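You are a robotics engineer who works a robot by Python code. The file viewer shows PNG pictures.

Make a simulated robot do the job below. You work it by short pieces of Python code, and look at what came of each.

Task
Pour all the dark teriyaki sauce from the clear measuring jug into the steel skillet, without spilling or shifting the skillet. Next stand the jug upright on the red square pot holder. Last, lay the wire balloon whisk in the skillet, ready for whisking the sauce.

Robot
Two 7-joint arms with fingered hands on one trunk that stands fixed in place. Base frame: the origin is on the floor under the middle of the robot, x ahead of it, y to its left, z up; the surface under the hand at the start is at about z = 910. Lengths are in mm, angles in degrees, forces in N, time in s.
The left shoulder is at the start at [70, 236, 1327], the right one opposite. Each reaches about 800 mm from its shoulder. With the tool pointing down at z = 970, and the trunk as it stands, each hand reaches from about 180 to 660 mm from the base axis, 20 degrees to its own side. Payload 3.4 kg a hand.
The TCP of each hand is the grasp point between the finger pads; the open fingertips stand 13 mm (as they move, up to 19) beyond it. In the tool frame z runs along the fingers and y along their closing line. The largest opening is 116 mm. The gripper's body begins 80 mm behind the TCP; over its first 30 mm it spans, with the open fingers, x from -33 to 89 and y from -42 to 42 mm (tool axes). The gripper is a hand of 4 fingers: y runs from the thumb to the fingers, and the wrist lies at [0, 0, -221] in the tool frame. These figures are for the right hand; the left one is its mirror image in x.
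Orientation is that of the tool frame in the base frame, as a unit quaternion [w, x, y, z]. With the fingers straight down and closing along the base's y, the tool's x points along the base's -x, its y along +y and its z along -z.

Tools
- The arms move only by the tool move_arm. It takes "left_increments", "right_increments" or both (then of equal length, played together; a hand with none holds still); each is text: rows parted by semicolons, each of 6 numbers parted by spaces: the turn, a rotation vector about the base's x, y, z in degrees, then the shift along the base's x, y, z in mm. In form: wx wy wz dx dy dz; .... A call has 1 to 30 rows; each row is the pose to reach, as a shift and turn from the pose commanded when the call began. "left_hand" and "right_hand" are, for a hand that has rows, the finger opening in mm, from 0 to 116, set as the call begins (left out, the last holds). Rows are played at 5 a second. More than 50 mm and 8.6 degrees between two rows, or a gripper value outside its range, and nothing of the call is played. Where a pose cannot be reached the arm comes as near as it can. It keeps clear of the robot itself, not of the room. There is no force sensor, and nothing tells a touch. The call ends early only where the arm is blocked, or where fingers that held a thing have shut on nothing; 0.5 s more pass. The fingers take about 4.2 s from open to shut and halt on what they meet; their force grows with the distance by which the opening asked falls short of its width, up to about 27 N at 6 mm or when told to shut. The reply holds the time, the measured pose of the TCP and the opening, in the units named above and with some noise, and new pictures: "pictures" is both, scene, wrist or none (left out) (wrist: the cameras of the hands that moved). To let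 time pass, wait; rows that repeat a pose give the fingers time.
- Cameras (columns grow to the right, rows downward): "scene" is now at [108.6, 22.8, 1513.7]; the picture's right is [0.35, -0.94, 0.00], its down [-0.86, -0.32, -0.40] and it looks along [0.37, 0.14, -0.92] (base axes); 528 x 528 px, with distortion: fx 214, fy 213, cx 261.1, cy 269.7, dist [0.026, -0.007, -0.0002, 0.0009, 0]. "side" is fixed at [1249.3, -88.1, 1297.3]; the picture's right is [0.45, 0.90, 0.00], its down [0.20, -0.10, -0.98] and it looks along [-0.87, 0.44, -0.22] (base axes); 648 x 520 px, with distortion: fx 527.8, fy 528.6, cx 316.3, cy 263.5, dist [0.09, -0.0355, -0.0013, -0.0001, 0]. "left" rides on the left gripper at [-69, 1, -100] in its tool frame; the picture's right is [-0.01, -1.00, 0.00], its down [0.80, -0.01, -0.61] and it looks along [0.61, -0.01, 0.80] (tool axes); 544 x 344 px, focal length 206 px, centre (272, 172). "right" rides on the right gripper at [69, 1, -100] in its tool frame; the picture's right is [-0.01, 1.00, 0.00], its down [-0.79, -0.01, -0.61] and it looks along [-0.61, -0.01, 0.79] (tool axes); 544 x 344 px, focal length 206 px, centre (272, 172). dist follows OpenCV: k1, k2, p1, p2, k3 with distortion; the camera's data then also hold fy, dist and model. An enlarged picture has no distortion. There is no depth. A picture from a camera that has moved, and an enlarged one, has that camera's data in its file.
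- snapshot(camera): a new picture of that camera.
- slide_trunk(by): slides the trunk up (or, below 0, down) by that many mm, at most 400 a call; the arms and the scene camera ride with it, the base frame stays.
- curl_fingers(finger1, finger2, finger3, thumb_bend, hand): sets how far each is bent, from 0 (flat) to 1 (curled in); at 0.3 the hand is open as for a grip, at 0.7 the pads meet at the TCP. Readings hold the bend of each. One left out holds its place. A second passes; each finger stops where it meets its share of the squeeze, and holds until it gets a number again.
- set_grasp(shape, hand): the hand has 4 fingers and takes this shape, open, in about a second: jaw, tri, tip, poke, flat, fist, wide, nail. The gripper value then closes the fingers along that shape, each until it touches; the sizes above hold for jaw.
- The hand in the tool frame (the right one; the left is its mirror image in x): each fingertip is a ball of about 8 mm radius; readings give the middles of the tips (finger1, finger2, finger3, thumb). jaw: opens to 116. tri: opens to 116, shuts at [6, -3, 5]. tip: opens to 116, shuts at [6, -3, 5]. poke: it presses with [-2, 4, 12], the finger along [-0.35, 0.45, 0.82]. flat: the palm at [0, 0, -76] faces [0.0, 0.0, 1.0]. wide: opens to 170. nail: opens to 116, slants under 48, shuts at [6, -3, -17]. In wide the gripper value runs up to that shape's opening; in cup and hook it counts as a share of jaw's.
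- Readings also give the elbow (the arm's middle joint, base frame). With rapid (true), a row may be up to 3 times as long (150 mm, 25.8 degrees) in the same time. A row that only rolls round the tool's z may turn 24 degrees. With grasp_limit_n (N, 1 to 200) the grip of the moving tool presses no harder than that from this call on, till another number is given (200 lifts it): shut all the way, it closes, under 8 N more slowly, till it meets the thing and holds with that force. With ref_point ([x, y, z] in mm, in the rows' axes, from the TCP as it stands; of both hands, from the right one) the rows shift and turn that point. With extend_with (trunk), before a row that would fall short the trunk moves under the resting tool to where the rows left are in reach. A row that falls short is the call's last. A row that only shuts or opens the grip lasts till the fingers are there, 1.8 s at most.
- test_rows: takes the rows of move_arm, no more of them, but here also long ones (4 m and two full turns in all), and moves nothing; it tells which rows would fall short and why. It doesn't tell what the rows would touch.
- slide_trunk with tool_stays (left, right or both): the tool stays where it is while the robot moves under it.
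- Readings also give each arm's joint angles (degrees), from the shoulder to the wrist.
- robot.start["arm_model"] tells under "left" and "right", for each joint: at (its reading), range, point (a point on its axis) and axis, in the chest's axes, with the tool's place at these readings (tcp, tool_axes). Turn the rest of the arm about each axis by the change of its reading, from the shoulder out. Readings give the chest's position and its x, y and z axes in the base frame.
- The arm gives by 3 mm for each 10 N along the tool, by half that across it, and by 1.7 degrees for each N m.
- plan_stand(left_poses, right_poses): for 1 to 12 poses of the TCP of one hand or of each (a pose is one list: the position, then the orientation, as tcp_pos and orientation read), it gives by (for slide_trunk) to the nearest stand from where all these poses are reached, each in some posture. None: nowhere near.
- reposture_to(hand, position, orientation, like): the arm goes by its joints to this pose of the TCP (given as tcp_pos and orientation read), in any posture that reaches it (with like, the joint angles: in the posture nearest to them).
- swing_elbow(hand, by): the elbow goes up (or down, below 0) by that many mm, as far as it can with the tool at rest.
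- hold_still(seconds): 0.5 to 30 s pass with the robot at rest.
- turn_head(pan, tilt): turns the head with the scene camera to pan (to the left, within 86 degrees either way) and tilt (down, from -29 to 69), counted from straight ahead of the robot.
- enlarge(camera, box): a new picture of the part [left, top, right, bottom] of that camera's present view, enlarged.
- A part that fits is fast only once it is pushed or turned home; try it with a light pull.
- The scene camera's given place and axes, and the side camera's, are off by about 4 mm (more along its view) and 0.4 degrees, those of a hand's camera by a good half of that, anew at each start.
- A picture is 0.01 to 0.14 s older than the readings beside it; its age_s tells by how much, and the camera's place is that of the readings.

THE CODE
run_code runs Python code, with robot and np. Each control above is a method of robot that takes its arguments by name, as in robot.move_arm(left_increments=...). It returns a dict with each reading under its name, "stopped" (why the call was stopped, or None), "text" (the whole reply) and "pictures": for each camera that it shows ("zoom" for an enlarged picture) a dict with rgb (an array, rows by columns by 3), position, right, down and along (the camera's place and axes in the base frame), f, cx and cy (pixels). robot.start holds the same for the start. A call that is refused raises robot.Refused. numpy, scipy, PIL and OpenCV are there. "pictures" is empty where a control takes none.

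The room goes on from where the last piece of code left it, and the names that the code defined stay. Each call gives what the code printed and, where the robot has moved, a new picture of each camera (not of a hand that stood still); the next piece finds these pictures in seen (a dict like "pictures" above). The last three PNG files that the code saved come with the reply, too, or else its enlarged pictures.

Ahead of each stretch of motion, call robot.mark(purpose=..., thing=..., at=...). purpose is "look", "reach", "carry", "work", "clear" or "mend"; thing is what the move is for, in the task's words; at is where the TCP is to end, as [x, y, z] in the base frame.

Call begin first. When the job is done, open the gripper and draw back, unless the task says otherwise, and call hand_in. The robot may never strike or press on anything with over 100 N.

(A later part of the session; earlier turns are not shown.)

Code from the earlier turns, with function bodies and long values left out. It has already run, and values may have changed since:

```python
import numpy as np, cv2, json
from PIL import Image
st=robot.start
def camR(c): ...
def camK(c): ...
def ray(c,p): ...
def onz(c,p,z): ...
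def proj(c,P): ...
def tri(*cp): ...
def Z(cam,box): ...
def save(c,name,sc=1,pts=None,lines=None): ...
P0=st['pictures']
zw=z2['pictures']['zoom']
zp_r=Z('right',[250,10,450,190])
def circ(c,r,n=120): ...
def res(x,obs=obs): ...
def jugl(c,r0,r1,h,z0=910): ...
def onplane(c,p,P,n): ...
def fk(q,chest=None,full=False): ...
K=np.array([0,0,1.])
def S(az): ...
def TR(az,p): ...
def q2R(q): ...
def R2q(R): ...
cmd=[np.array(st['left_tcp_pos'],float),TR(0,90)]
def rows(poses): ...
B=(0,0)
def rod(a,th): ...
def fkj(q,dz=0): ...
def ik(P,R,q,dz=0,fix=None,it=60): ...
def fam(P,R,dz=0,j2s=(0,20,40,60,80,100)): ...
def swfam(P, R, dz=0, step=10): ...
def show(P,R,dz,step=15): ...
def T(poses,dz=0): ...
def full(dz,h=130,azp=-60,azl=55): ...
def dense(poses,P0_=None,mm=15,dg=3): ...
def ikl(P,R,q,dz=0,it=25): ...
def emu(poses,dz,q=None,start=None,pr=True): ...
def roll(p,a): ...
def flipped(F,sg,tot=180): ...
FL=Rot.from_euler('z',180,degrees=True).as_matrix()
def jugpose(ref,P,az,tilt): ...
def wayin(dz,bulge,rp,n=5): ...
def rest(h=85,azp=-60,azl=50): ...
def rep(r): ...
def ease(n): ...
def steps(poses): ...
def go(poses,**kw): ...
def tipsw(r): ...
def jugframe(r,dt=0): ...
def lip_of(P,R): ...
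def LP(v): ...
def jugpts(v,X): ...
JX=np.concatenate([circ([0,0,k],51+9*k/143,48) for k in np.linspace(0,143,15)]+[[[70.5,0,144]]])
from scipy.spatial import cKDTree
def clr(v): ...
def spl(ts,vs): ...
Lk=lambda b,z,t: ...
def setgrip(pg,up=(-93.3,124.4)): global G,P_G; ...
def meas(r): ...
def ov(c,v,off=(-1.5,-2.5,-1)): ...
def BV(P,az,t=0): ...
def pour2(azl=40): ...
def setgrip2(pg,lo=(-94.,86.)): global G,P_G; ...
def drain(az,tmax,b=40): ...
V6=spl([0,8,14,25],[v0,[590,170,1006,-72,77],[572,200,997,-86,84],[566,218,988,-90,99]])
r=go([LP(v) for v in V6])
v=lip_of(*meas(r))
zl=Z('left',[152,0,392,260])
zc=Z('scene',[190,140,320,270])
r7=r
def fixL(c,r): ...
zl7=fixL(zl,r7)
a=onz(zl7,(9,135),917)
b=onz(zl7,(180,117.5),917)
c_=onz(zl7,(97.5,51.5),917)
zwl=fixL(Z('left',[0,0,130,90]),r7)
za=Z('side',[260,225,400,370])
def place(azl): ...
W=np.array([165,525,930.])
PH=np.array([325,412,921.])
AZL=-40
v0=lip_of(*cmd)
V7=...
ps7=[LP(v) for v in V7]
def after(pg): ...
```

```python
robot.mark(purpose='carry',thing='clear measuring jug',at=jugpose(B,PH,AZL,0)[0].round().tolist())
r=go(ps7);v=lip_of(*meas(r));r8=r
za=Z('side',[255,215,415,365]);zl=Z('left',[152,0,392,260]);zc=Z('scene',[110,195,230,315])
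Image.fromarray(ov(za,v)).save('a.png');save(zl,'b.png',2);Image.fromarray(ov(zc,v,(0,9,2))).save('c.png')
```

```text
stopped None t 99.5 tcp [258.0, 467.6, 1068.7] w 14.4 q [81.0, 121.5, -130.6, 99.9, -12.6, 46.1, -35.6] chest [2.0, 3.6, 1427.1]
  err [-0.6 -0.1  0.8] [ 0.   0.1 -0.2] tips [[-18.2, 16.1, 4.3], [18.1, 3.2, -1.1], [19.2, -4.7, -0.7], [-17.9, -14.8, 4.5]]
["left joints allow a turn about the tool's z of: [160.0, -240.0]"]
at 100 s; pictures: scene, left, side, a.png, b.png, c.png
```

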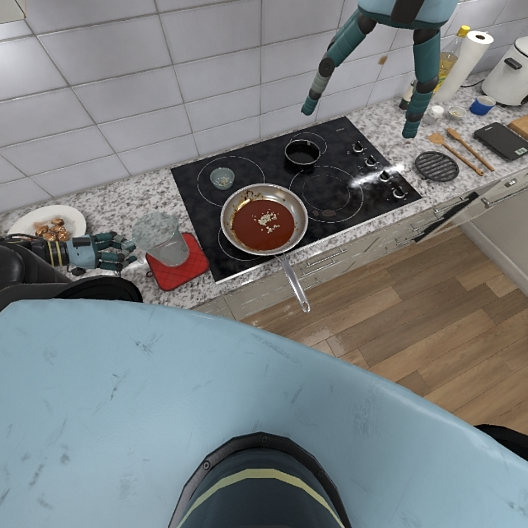

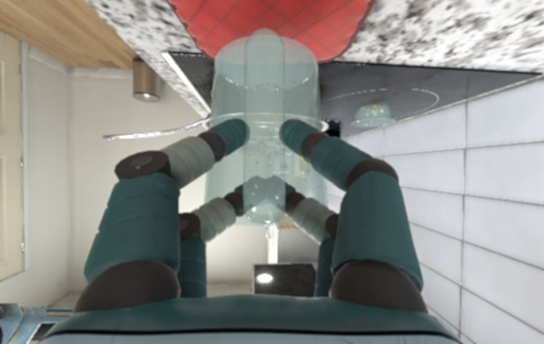

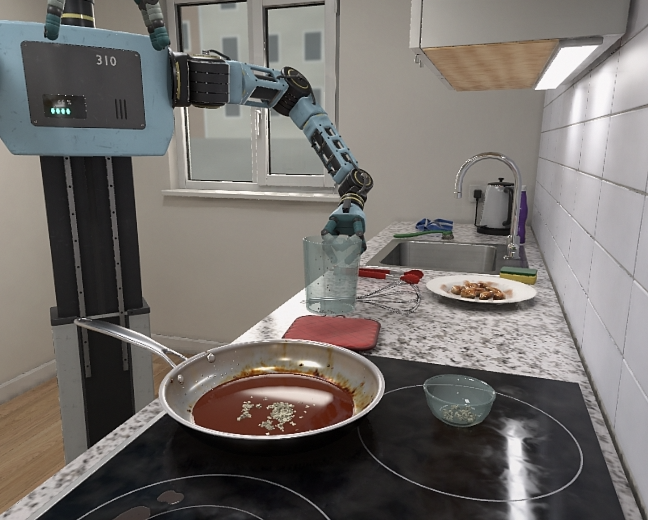

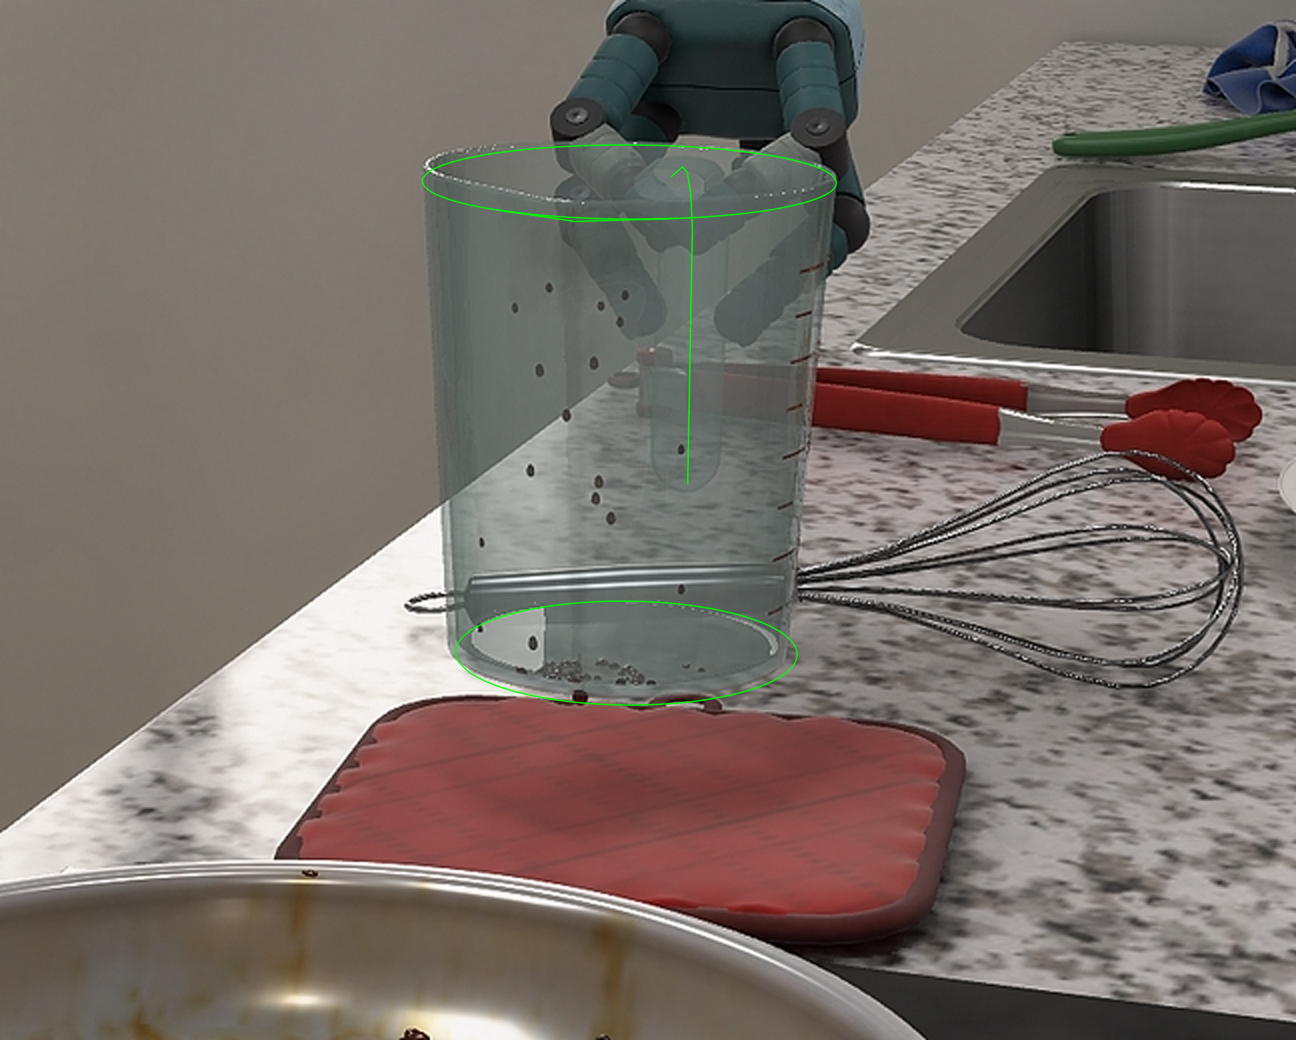

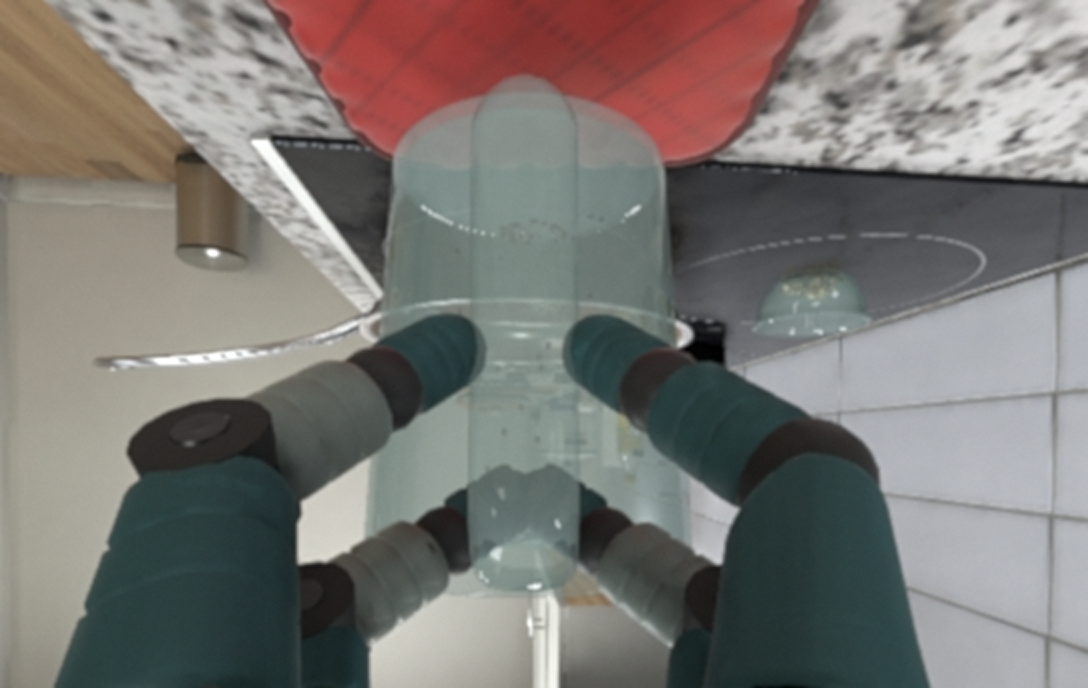

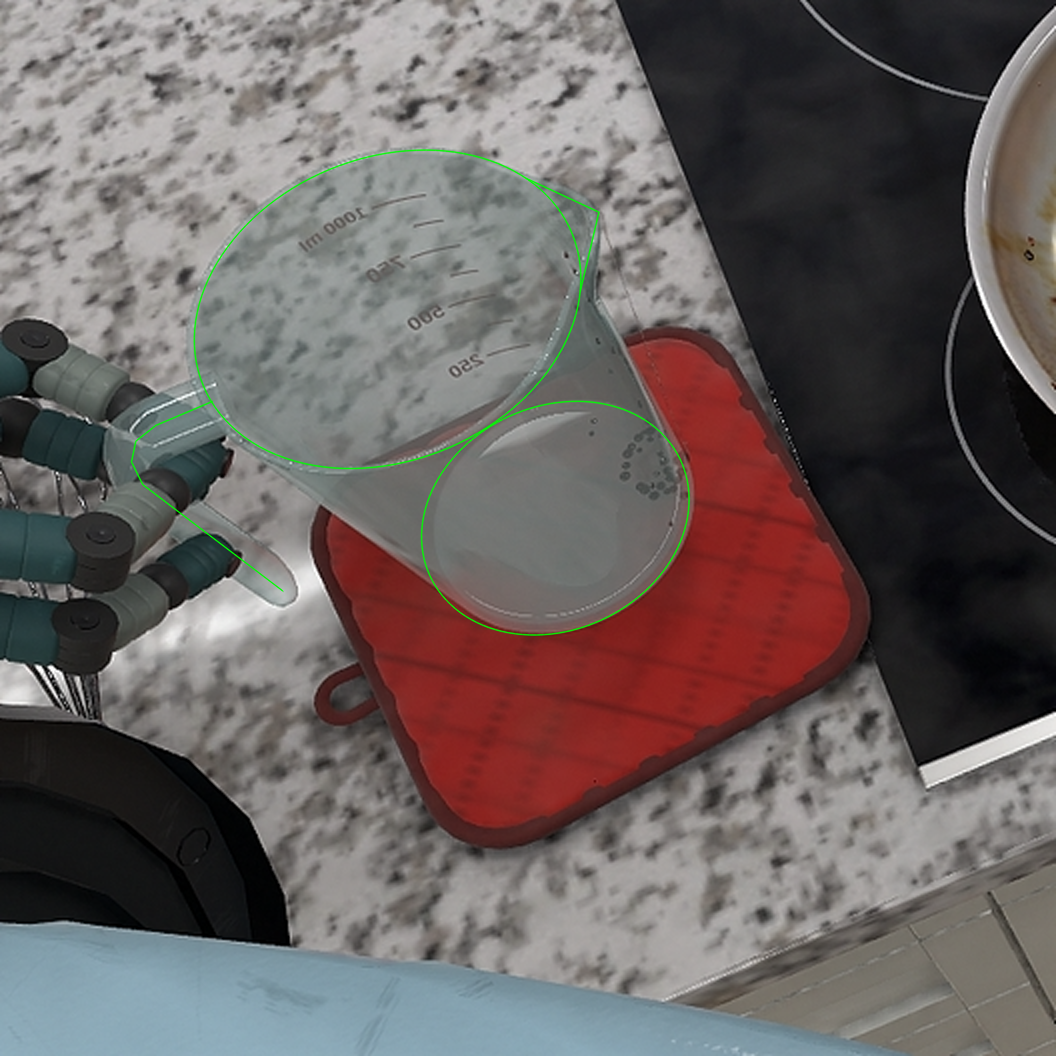

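```python
setgrip2(37.3,(-94,85.5));v0=lip_of(*cmd);v1=BV(PH-0.5*K,AZL)
ps=[LP(v0+(v1-v0)*f) for f in ease(8)];t=T(ps);print(t)
if t.startswith('every'):
    r=go(ps);v=lip_of(*meas(r))
    za=Z('side',[255,225,415,375]);zl=Z('left',[152,0,392,260]);zc=Z('scene',[110,195,230,315])
    Image.fromarray(ov(za,v)).save('a.png');save(zl,'b.png',2);save(zc,'c.png',2)
```

```text
every row is in reach
stopped None t 102.0 tcp [258.9, 467.9, 1023.8] w 14.5 q [90.0, 116.2, -143.7, 93.3, -7.9, 44.0, -42.2] chest [0.7, 2.4, 1425.7]
  err [-0.   0.4  1.1] [-0.1 -0.2  0.3] tips [[-18.2, 16.1, 4.3], [18.1, 3.2, -1.1], [19.2, -4.7, -0.7], [-18.0, -15.5, 4.7]]
["left joints allow a turn about the tool's z of: [160.0, -240.0]"]
at 102 s; pictures: scene, left, side, a.png, b.png, c.png
```

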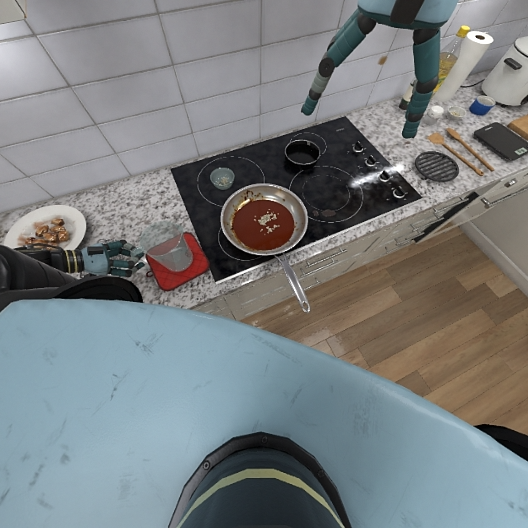

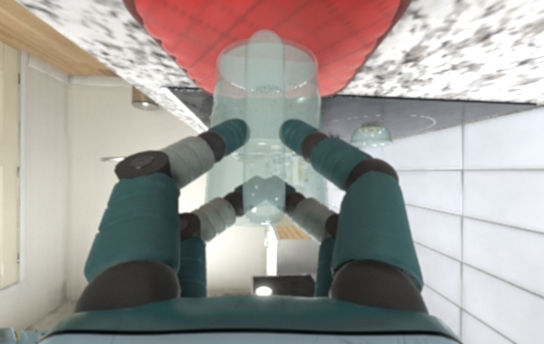

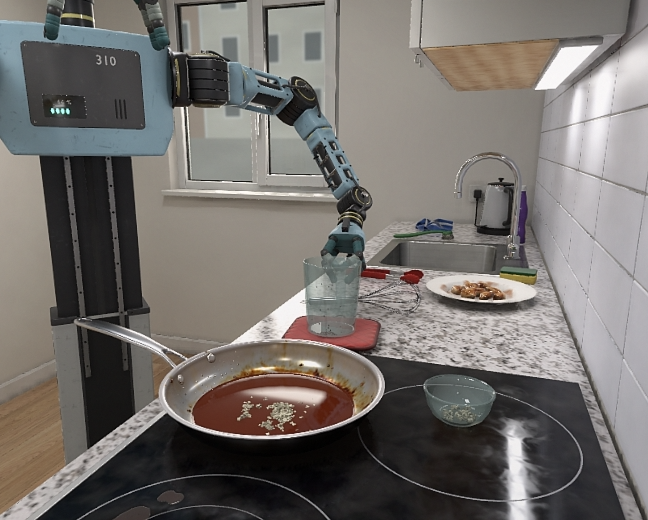

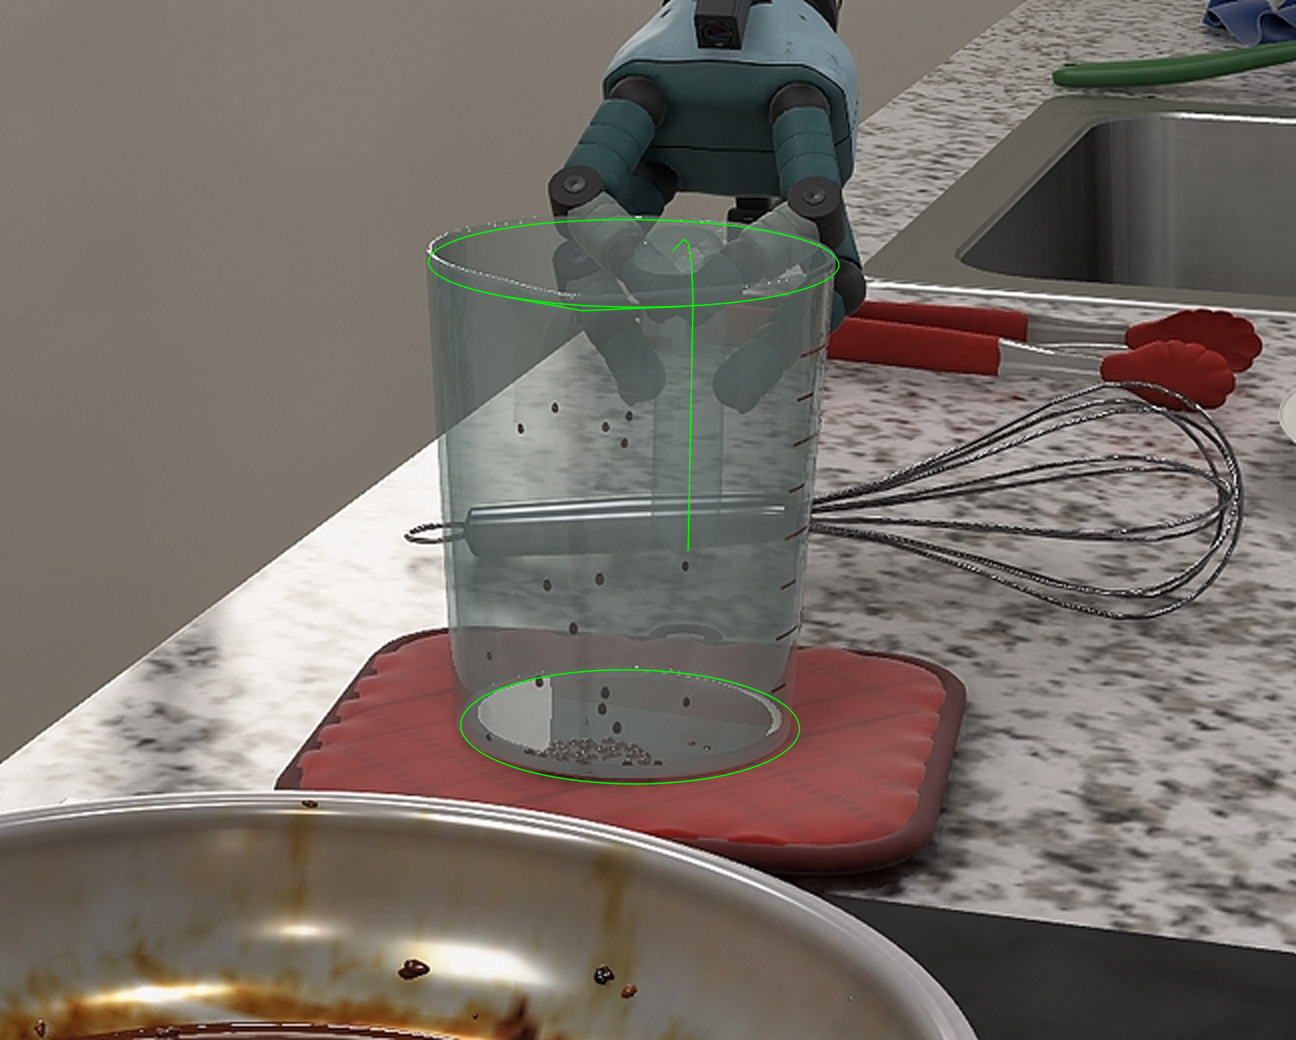

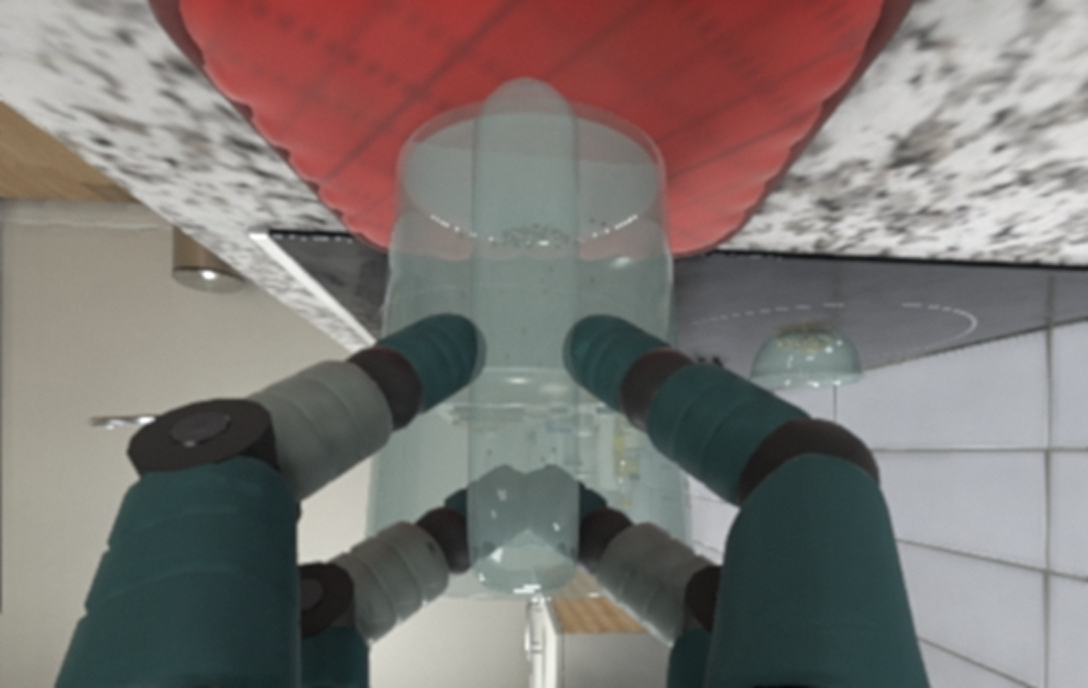

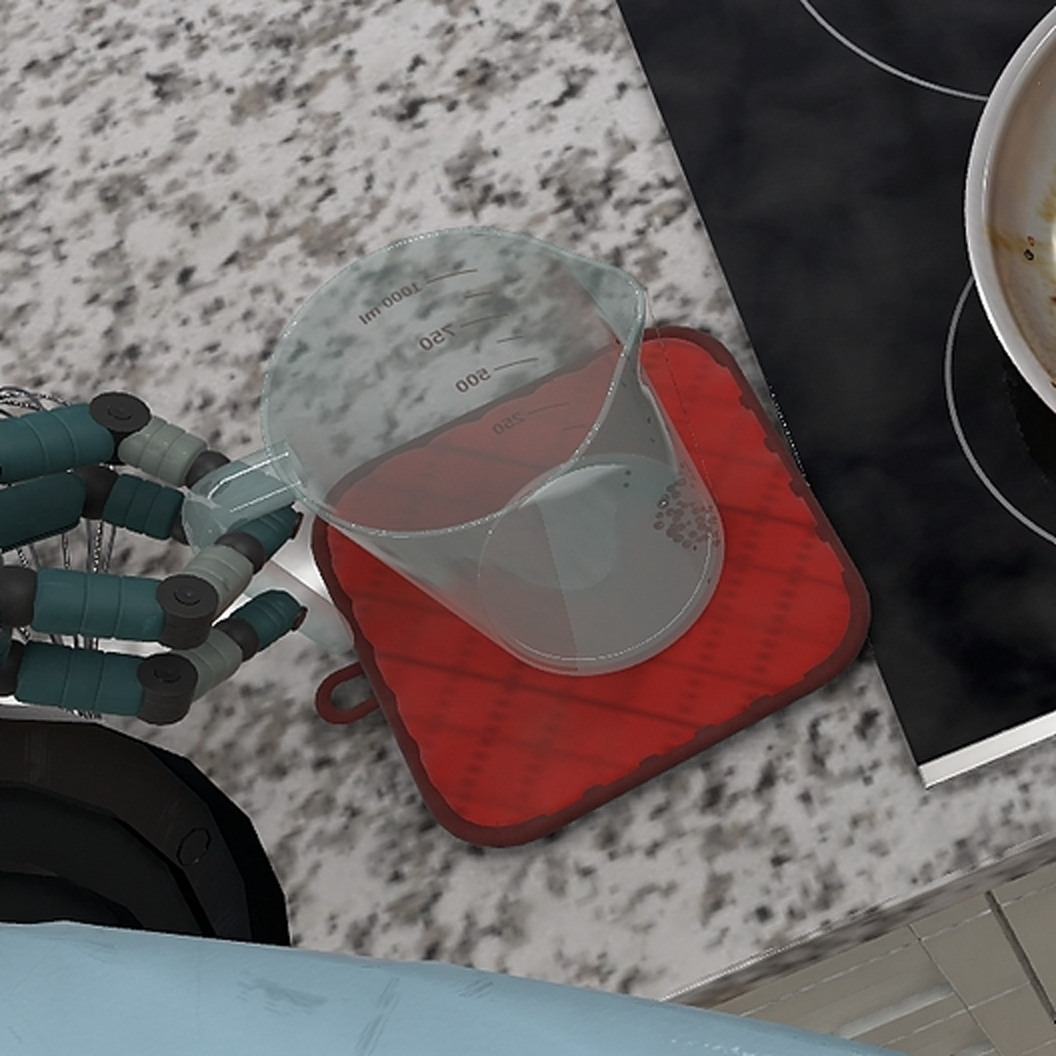

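```python
L0=fixL(P0['left'],st);zwS=dict(zw);zwS['position']=np.array(zw['position'])+[1,2,1.3]
We=tri((zwS,(134,248)),(L0,(186,109)),(zwl,(107,260)));Wn=tri((zwS,(297,240)),(L0,(135,75)),(zwl,(270,83)));Wt=tri((zwS,(515,232)),(L0,(47,23)))
print(We,Wn,Wt);We,Wn,Wt=We[0],Wn[0],Wt[0]
d=Wn-We;print(np.linalg.norm(d),np.degrees(np.arctan2(d[1],d[0])),np.degrees(np.arcsin(d[2]/np.linalg.norm(d))),np.linalg.norm(Wt-We))
nW=S(np.degrees(np.arctan2(d[1],d[0]))+90)
for p in [(200,232),(200,260),(136,237),(136,260),(285,231),(285,252),(456,176),(462,291),(515,232),(102,250)]:
    q=onplane(zwS,p,We,nW);print(p,round((q-We)[:2]@d[:2]/np.linalg.norm(d[:2]),1),q[2].round(1))
P,R=cmd
robot.mark(purpose='clear',thing='clear measuring jug',at=(P-55*R[:,2]).round().tolist())
r=go([tuple(cmd)],left_hand=48)
zl=Z('left',[152,0,392,260]);save(zl,'b.png',2)
```

```text
(array([110.8, 463.9, 918. ]), [2.1, 1.9, 1.3]) (array([190.8, 551. , 933.5]), [0.7, 0.2, 0.8]) (array([281.2, 671. , 946.9]), [1.6, 1.6])
119.24016860364388 47.39847954909334 7.485734903662173 269.70982901357263
(200, 232) 47.5 934.3
(200, 260) 47.7 913.3
(136, 237) -0.6 926.6
(136, 260) -0.6 909.2
(285, 231) 109.9 940.1
(285, 252) 110.1 924.6
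(456, 176) 228.7 988.9
(462, 291) 235.8 906.9
(515, 232) 270.2 952.3
(102, 250) -26.6 914.6
stopped None t 103.7 tcp [258.1, 467.1, 1022.2] w 47.7 q [90.2, 116.0, -144.0, 93.0, -7.8, 44.2, -42.2] chest [1.9, 2.3, 1427.7]
  err [-0.8 -0.4 -0.5] [-0.2 -0.2  0.2] tips [[-18.8, 31.7, 4.1], [18.6, 32.3, 4.4], [19.1, -30.9, 5.7], [-18.1, -32.7, 4.6]]
["left joints allow a turn about the tool's z of: [160.0, -240.0]"]
at 104 s; pictures: scene, left, side, b.png
```

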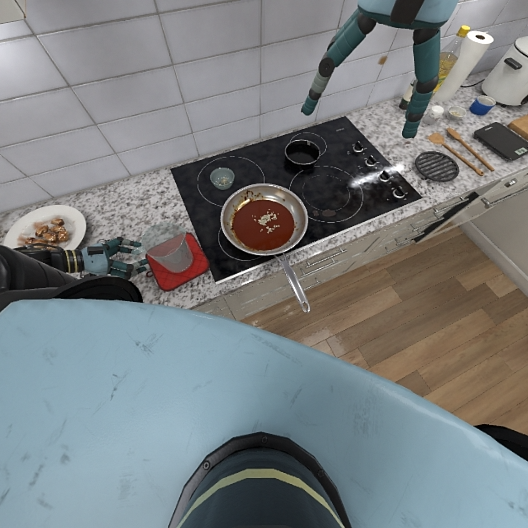

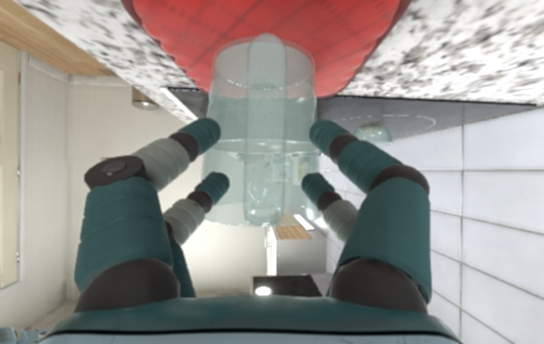

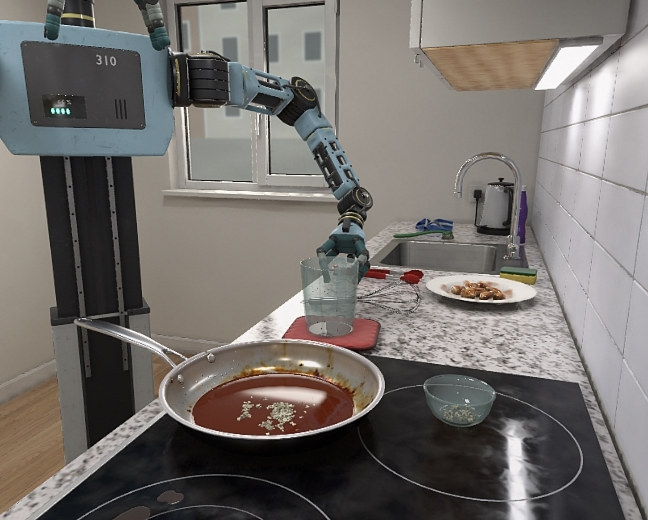

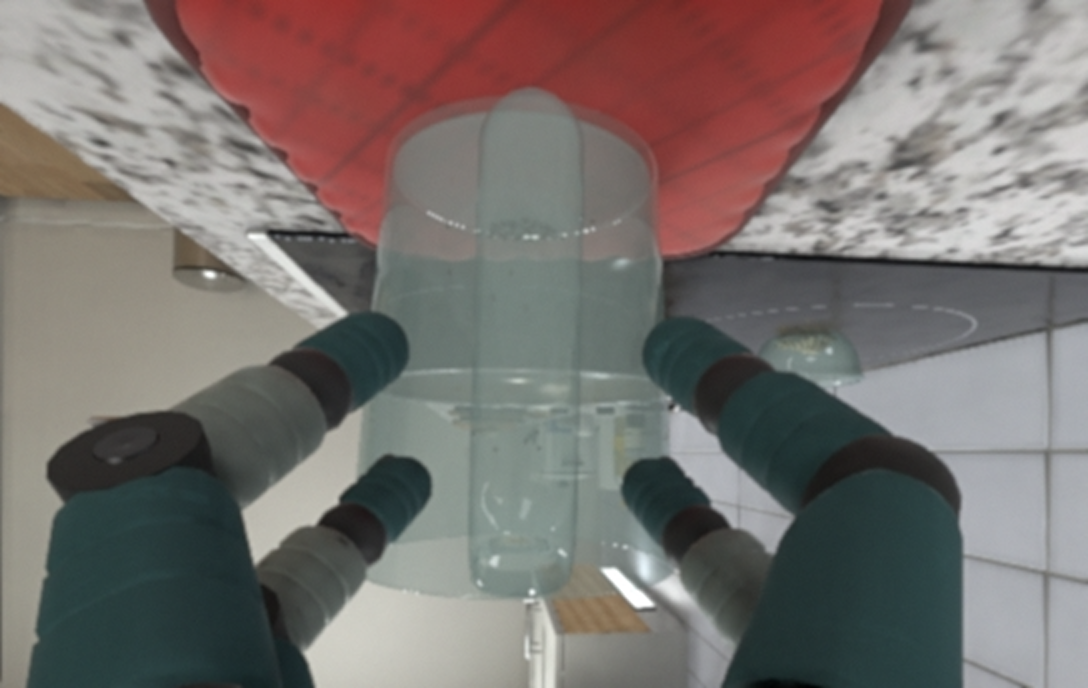

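```python
AW=48.2;dW=S(AW)*np.cos(np.radians(7.5))+K*np.sin(np.radians(7.5))
RW=TR(AW-180,97.5)@FL;GW=We+80*dW-3.0*RW[:,2];print(GW,RW[:,2].round(2),RW[:,0]@dW)
JW=np.r_[JX,np.array([[s,y,k] for s,k0,k1 in [(-103,27,125),(-92,120,134),(-80,128,138)] for k in np.linspace(k0,k1,12) for y in (-10,10)])]@np.array([S(-43),S(47),K])+[323,410,921]
JT=cKDTree(JW)
HX=np.array([[x,sg*y,z] for x in (-29,0,29) for sg in (-1,1) for y,z in [(24,8),(40,10),(50,-15),(57,-38),(48,-60),(42,-80),(42,-120),(40,-200)]]+[[-92,0,-115],[-75,0,-95],[55,0,-90],[55,0,-125]],float)
def TV(v): return (np.array(v[:3]),TR(v[3],v[4])@FL)
def hclr(p,X=HX): return round(JT.query(X@p[1].T+p[0])[0].min())
P,R=cmd;v0=np.r_[P,AZL,37.3]
V8=spl([0,5,10,17,21],[v0,np.r_[P-58*R[:,2],AZL,39],[187,522,1068,-62,58],np.r_[GW-88*RW[:,2],-122,92],np.r_[GW-50*RW[:,2],AW-180,97.5]])
ps8=[TV(v) for v in V8];print([hclr(p) for p in ps8],steps(ps8).max(0))
AP=0.;dP=S(AP)*np.cos(np.radians(4.8))-K*np.sin(np.radians(4.8));RP=TR(AP-180,85.2)@FL
GP=np.array([580,180,973.7])-157*S(AP)+(80-38)*dP-3*RP[:,2];print(GP)
V9=spl([0,6,11,17,23,28],[np.r_[GW,AW-180,97.5],[172,527,1040,-133,96],[225,495,1130,-140,93],[345,375,1135,-157,90],[445,230,1075,-175,87],np.r_[GP+30*K,AP-180,85.2]])
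ps9=[TV(v) for v in V9]
WX=(np.concatenate([We+l*dW+rr*(np.outer(np.cos(np.arange(12)*np.pi/6),RW[:,1])+np.outer(np.sin(np.arange(12)*np.pi/6),RW[:,2])) for l,rr in [(-27,10),(0,10),(30,10),(60,10),(90,10),(120,9),(150,15),(180,27),(205,36),(232,41),(255,33),(270,10)]])-GW)@RW
print([min(hclr(p),hclr(p,WX)) for p in ps9],steps(ps9).max(0))
print(T(ps8[::2]+[(GW,RW)]+ps9[1::2]+[(GP,RP),(GP+[-30,0,120],RP)]))
```

```text
[163.4 522.8 931.4] [ 0.1  0.1 -1. ] -1.0
[10, 14, 12, 18, 27, 36, 41, 44, 45, 43, 40, 37, 36, 39, 43, 42, 40, 38, 36, 34, 34] [15.1 11.9]
[465.1 180.  973.2]
[35, 35, 35, 34, 35, 39, 43, 43, 51, 59, 62, 59, 58, 56, 53, 54, 58, 55, 50, 51, 64, 83, 96, 108, 118, 129, 138, 142] [139.7 106. ]
every row is in reach
at 104 s; pictures: scene, side
```

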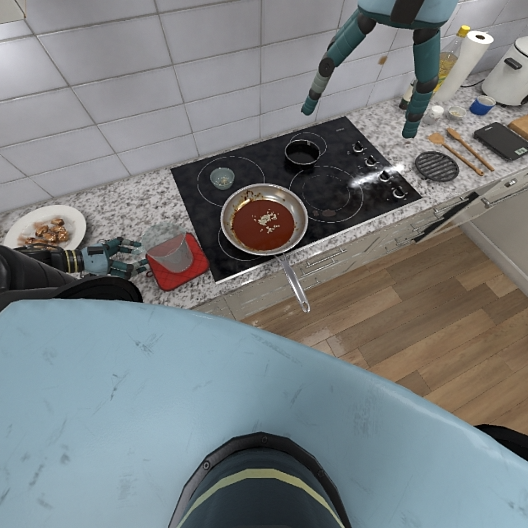

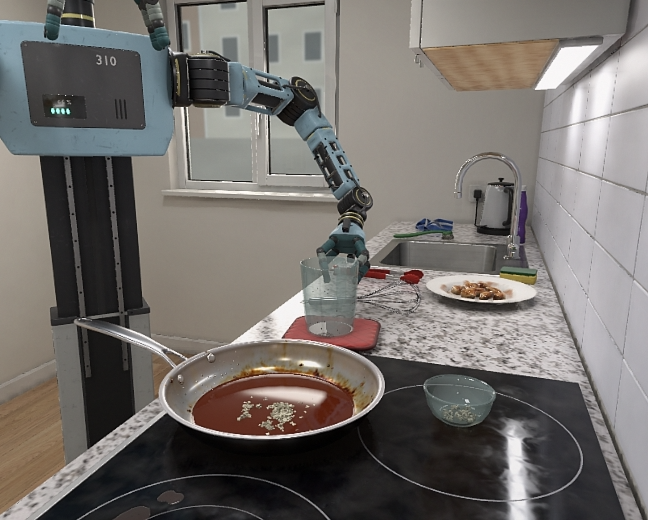

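```python
r=go([(P-58*f*R[:,2],R) for f in ease(4)])
v0=np.r_[cmd[0],AZL,37.3]
V8=spl([0,5,15,20],[v0,[190,520,1066,-58,55],np.r_[GW-92*RW[:,2],-117,89],np.r_[GW-45*RW[:,2],AW-180,97.5]])
ps8=[TV(v) for v in V8];print([hclr(p) for p in ps8],steps(ps8).max(0))
t=T(ps8+[(GW,RW)]);print(t)
if t.startswith('every') and steps(ps8).max(0)[1]<8.55:
    robot.mark(purpose='reach',thing='wire balloon whisk',at=GW.round().tolist())
    r=go(ps8,left_hand=42)
    zl=fixL(Z('left',[152,0,392,260]),r);za=Z('side',[285,240,435,350])
    save(zl,'a.png',2,pts=np.r_[tipsw(r),tipsw(r)+45*RW[:,2]],lines=[np.array([We,Wn,Wt])]);save(za,'b.png',2,pts=tipsw(r),lines=[np.array([We,Wn,Wt])])
```

```text
stopped None t 105.0 tcp [224.4, 497.0, 1058.6] w 47.7 q [81.0, 122.3, -133.1, 93.1, -11.0, 51.7, -39.8] chest [1.5, 2.3, 1427.6]
  err [ 0.8 -0.1  0.7] [-0.1  0.1 -0. ] tips [[-18.8, 31.7, 4.1], [18.6, 32.3, 4.4], [19.0, -32.3, 4.9], [-18.1, -32.7, 4.6]]
["left joints allow a turn about the tool's z of: [160.0, -240.0]"]
[30, 36, 40, 44, 43, 41, 39, 37, 35, 36, 40, 40, 44, 43, 40, 39, 39, 36, 35, 34] [12.4  7.8]
every row is in reach
stopped None t 109.4 tcp [160.1, 518.1, 976.6] w 41.2 q [43.5, 111.2, -110.3, 116.5, -127.7, 23.4, -11.5] chest [2.6, 2.0, 1427.3]
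  err [ 0.6 -0.3  0.6] [-0.1  0.  -0.1] tips [[-18.9, 29.2, 5.9], [18.7, 28.6, 5.0], [18.7, -29.5, 4.8], [-17.6, -29.2, 5.0]]
["left joints allow a turn about the tool's z of: [210.0, -220.0]"]
at 109 s; pictures: scene, left, side, a.png, b.png
```

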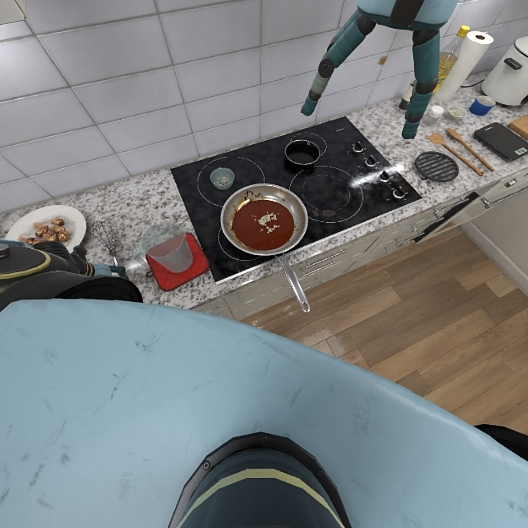

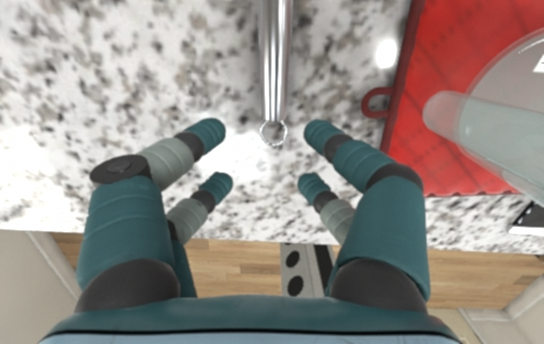

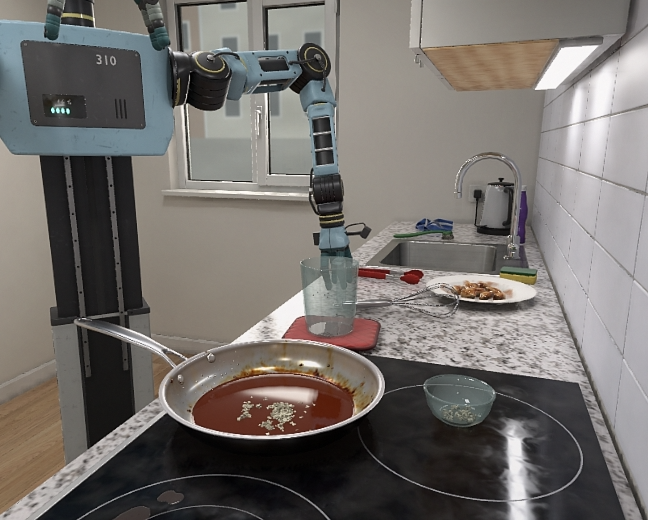

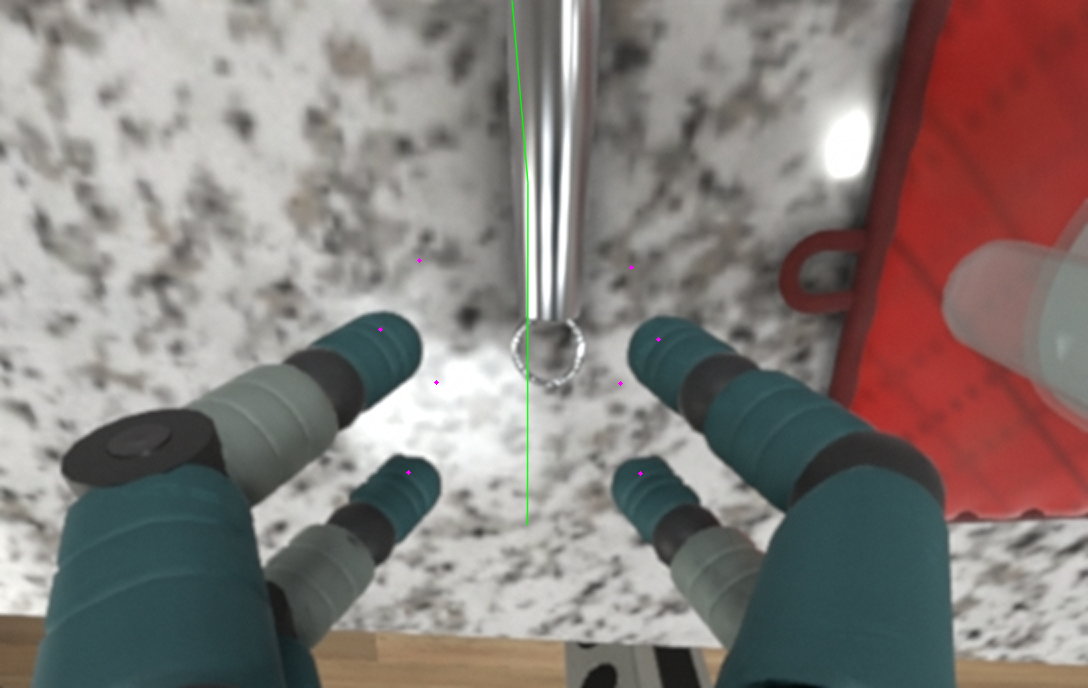

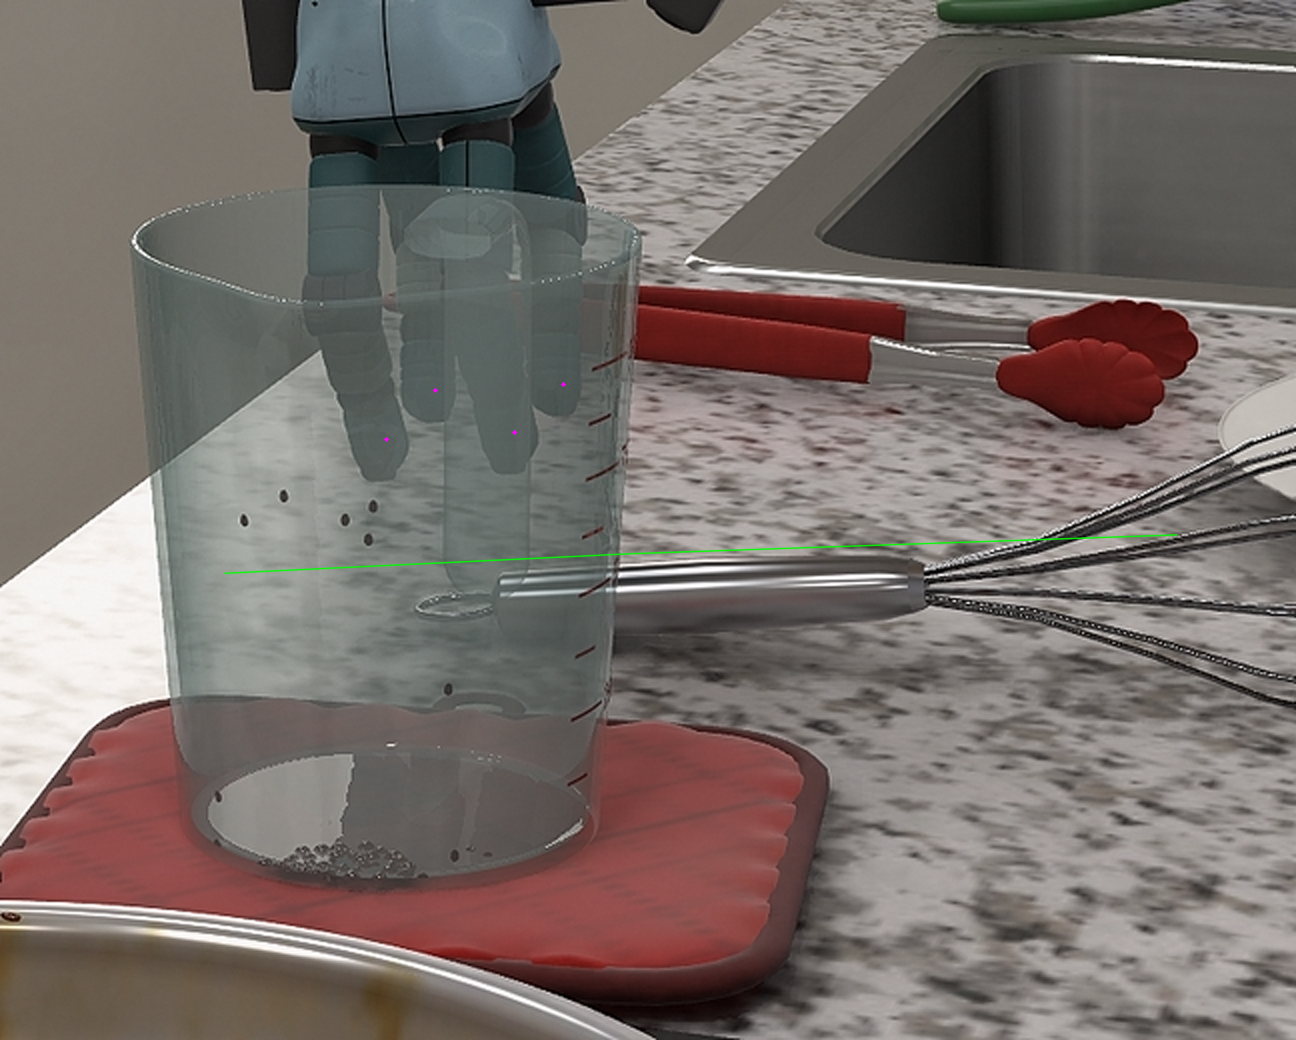

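```python
r9=r
def fixS(c): c=dict(c);c['position']=np.array(c['position'])+[1,2,1.8];return c
zw2=fixS(Z('side',[320,255,480,345]));zl2=fixL(Z('left',[192,0,352,160]),r9);zc=Z('scene',[60,190,150,280])
save(zw2,'a.png',2);save(zl2,'b.png',2);save(zc,'c.png',2)
```

```text
at 109 s; pictures: a.png, b.png, c.png
```

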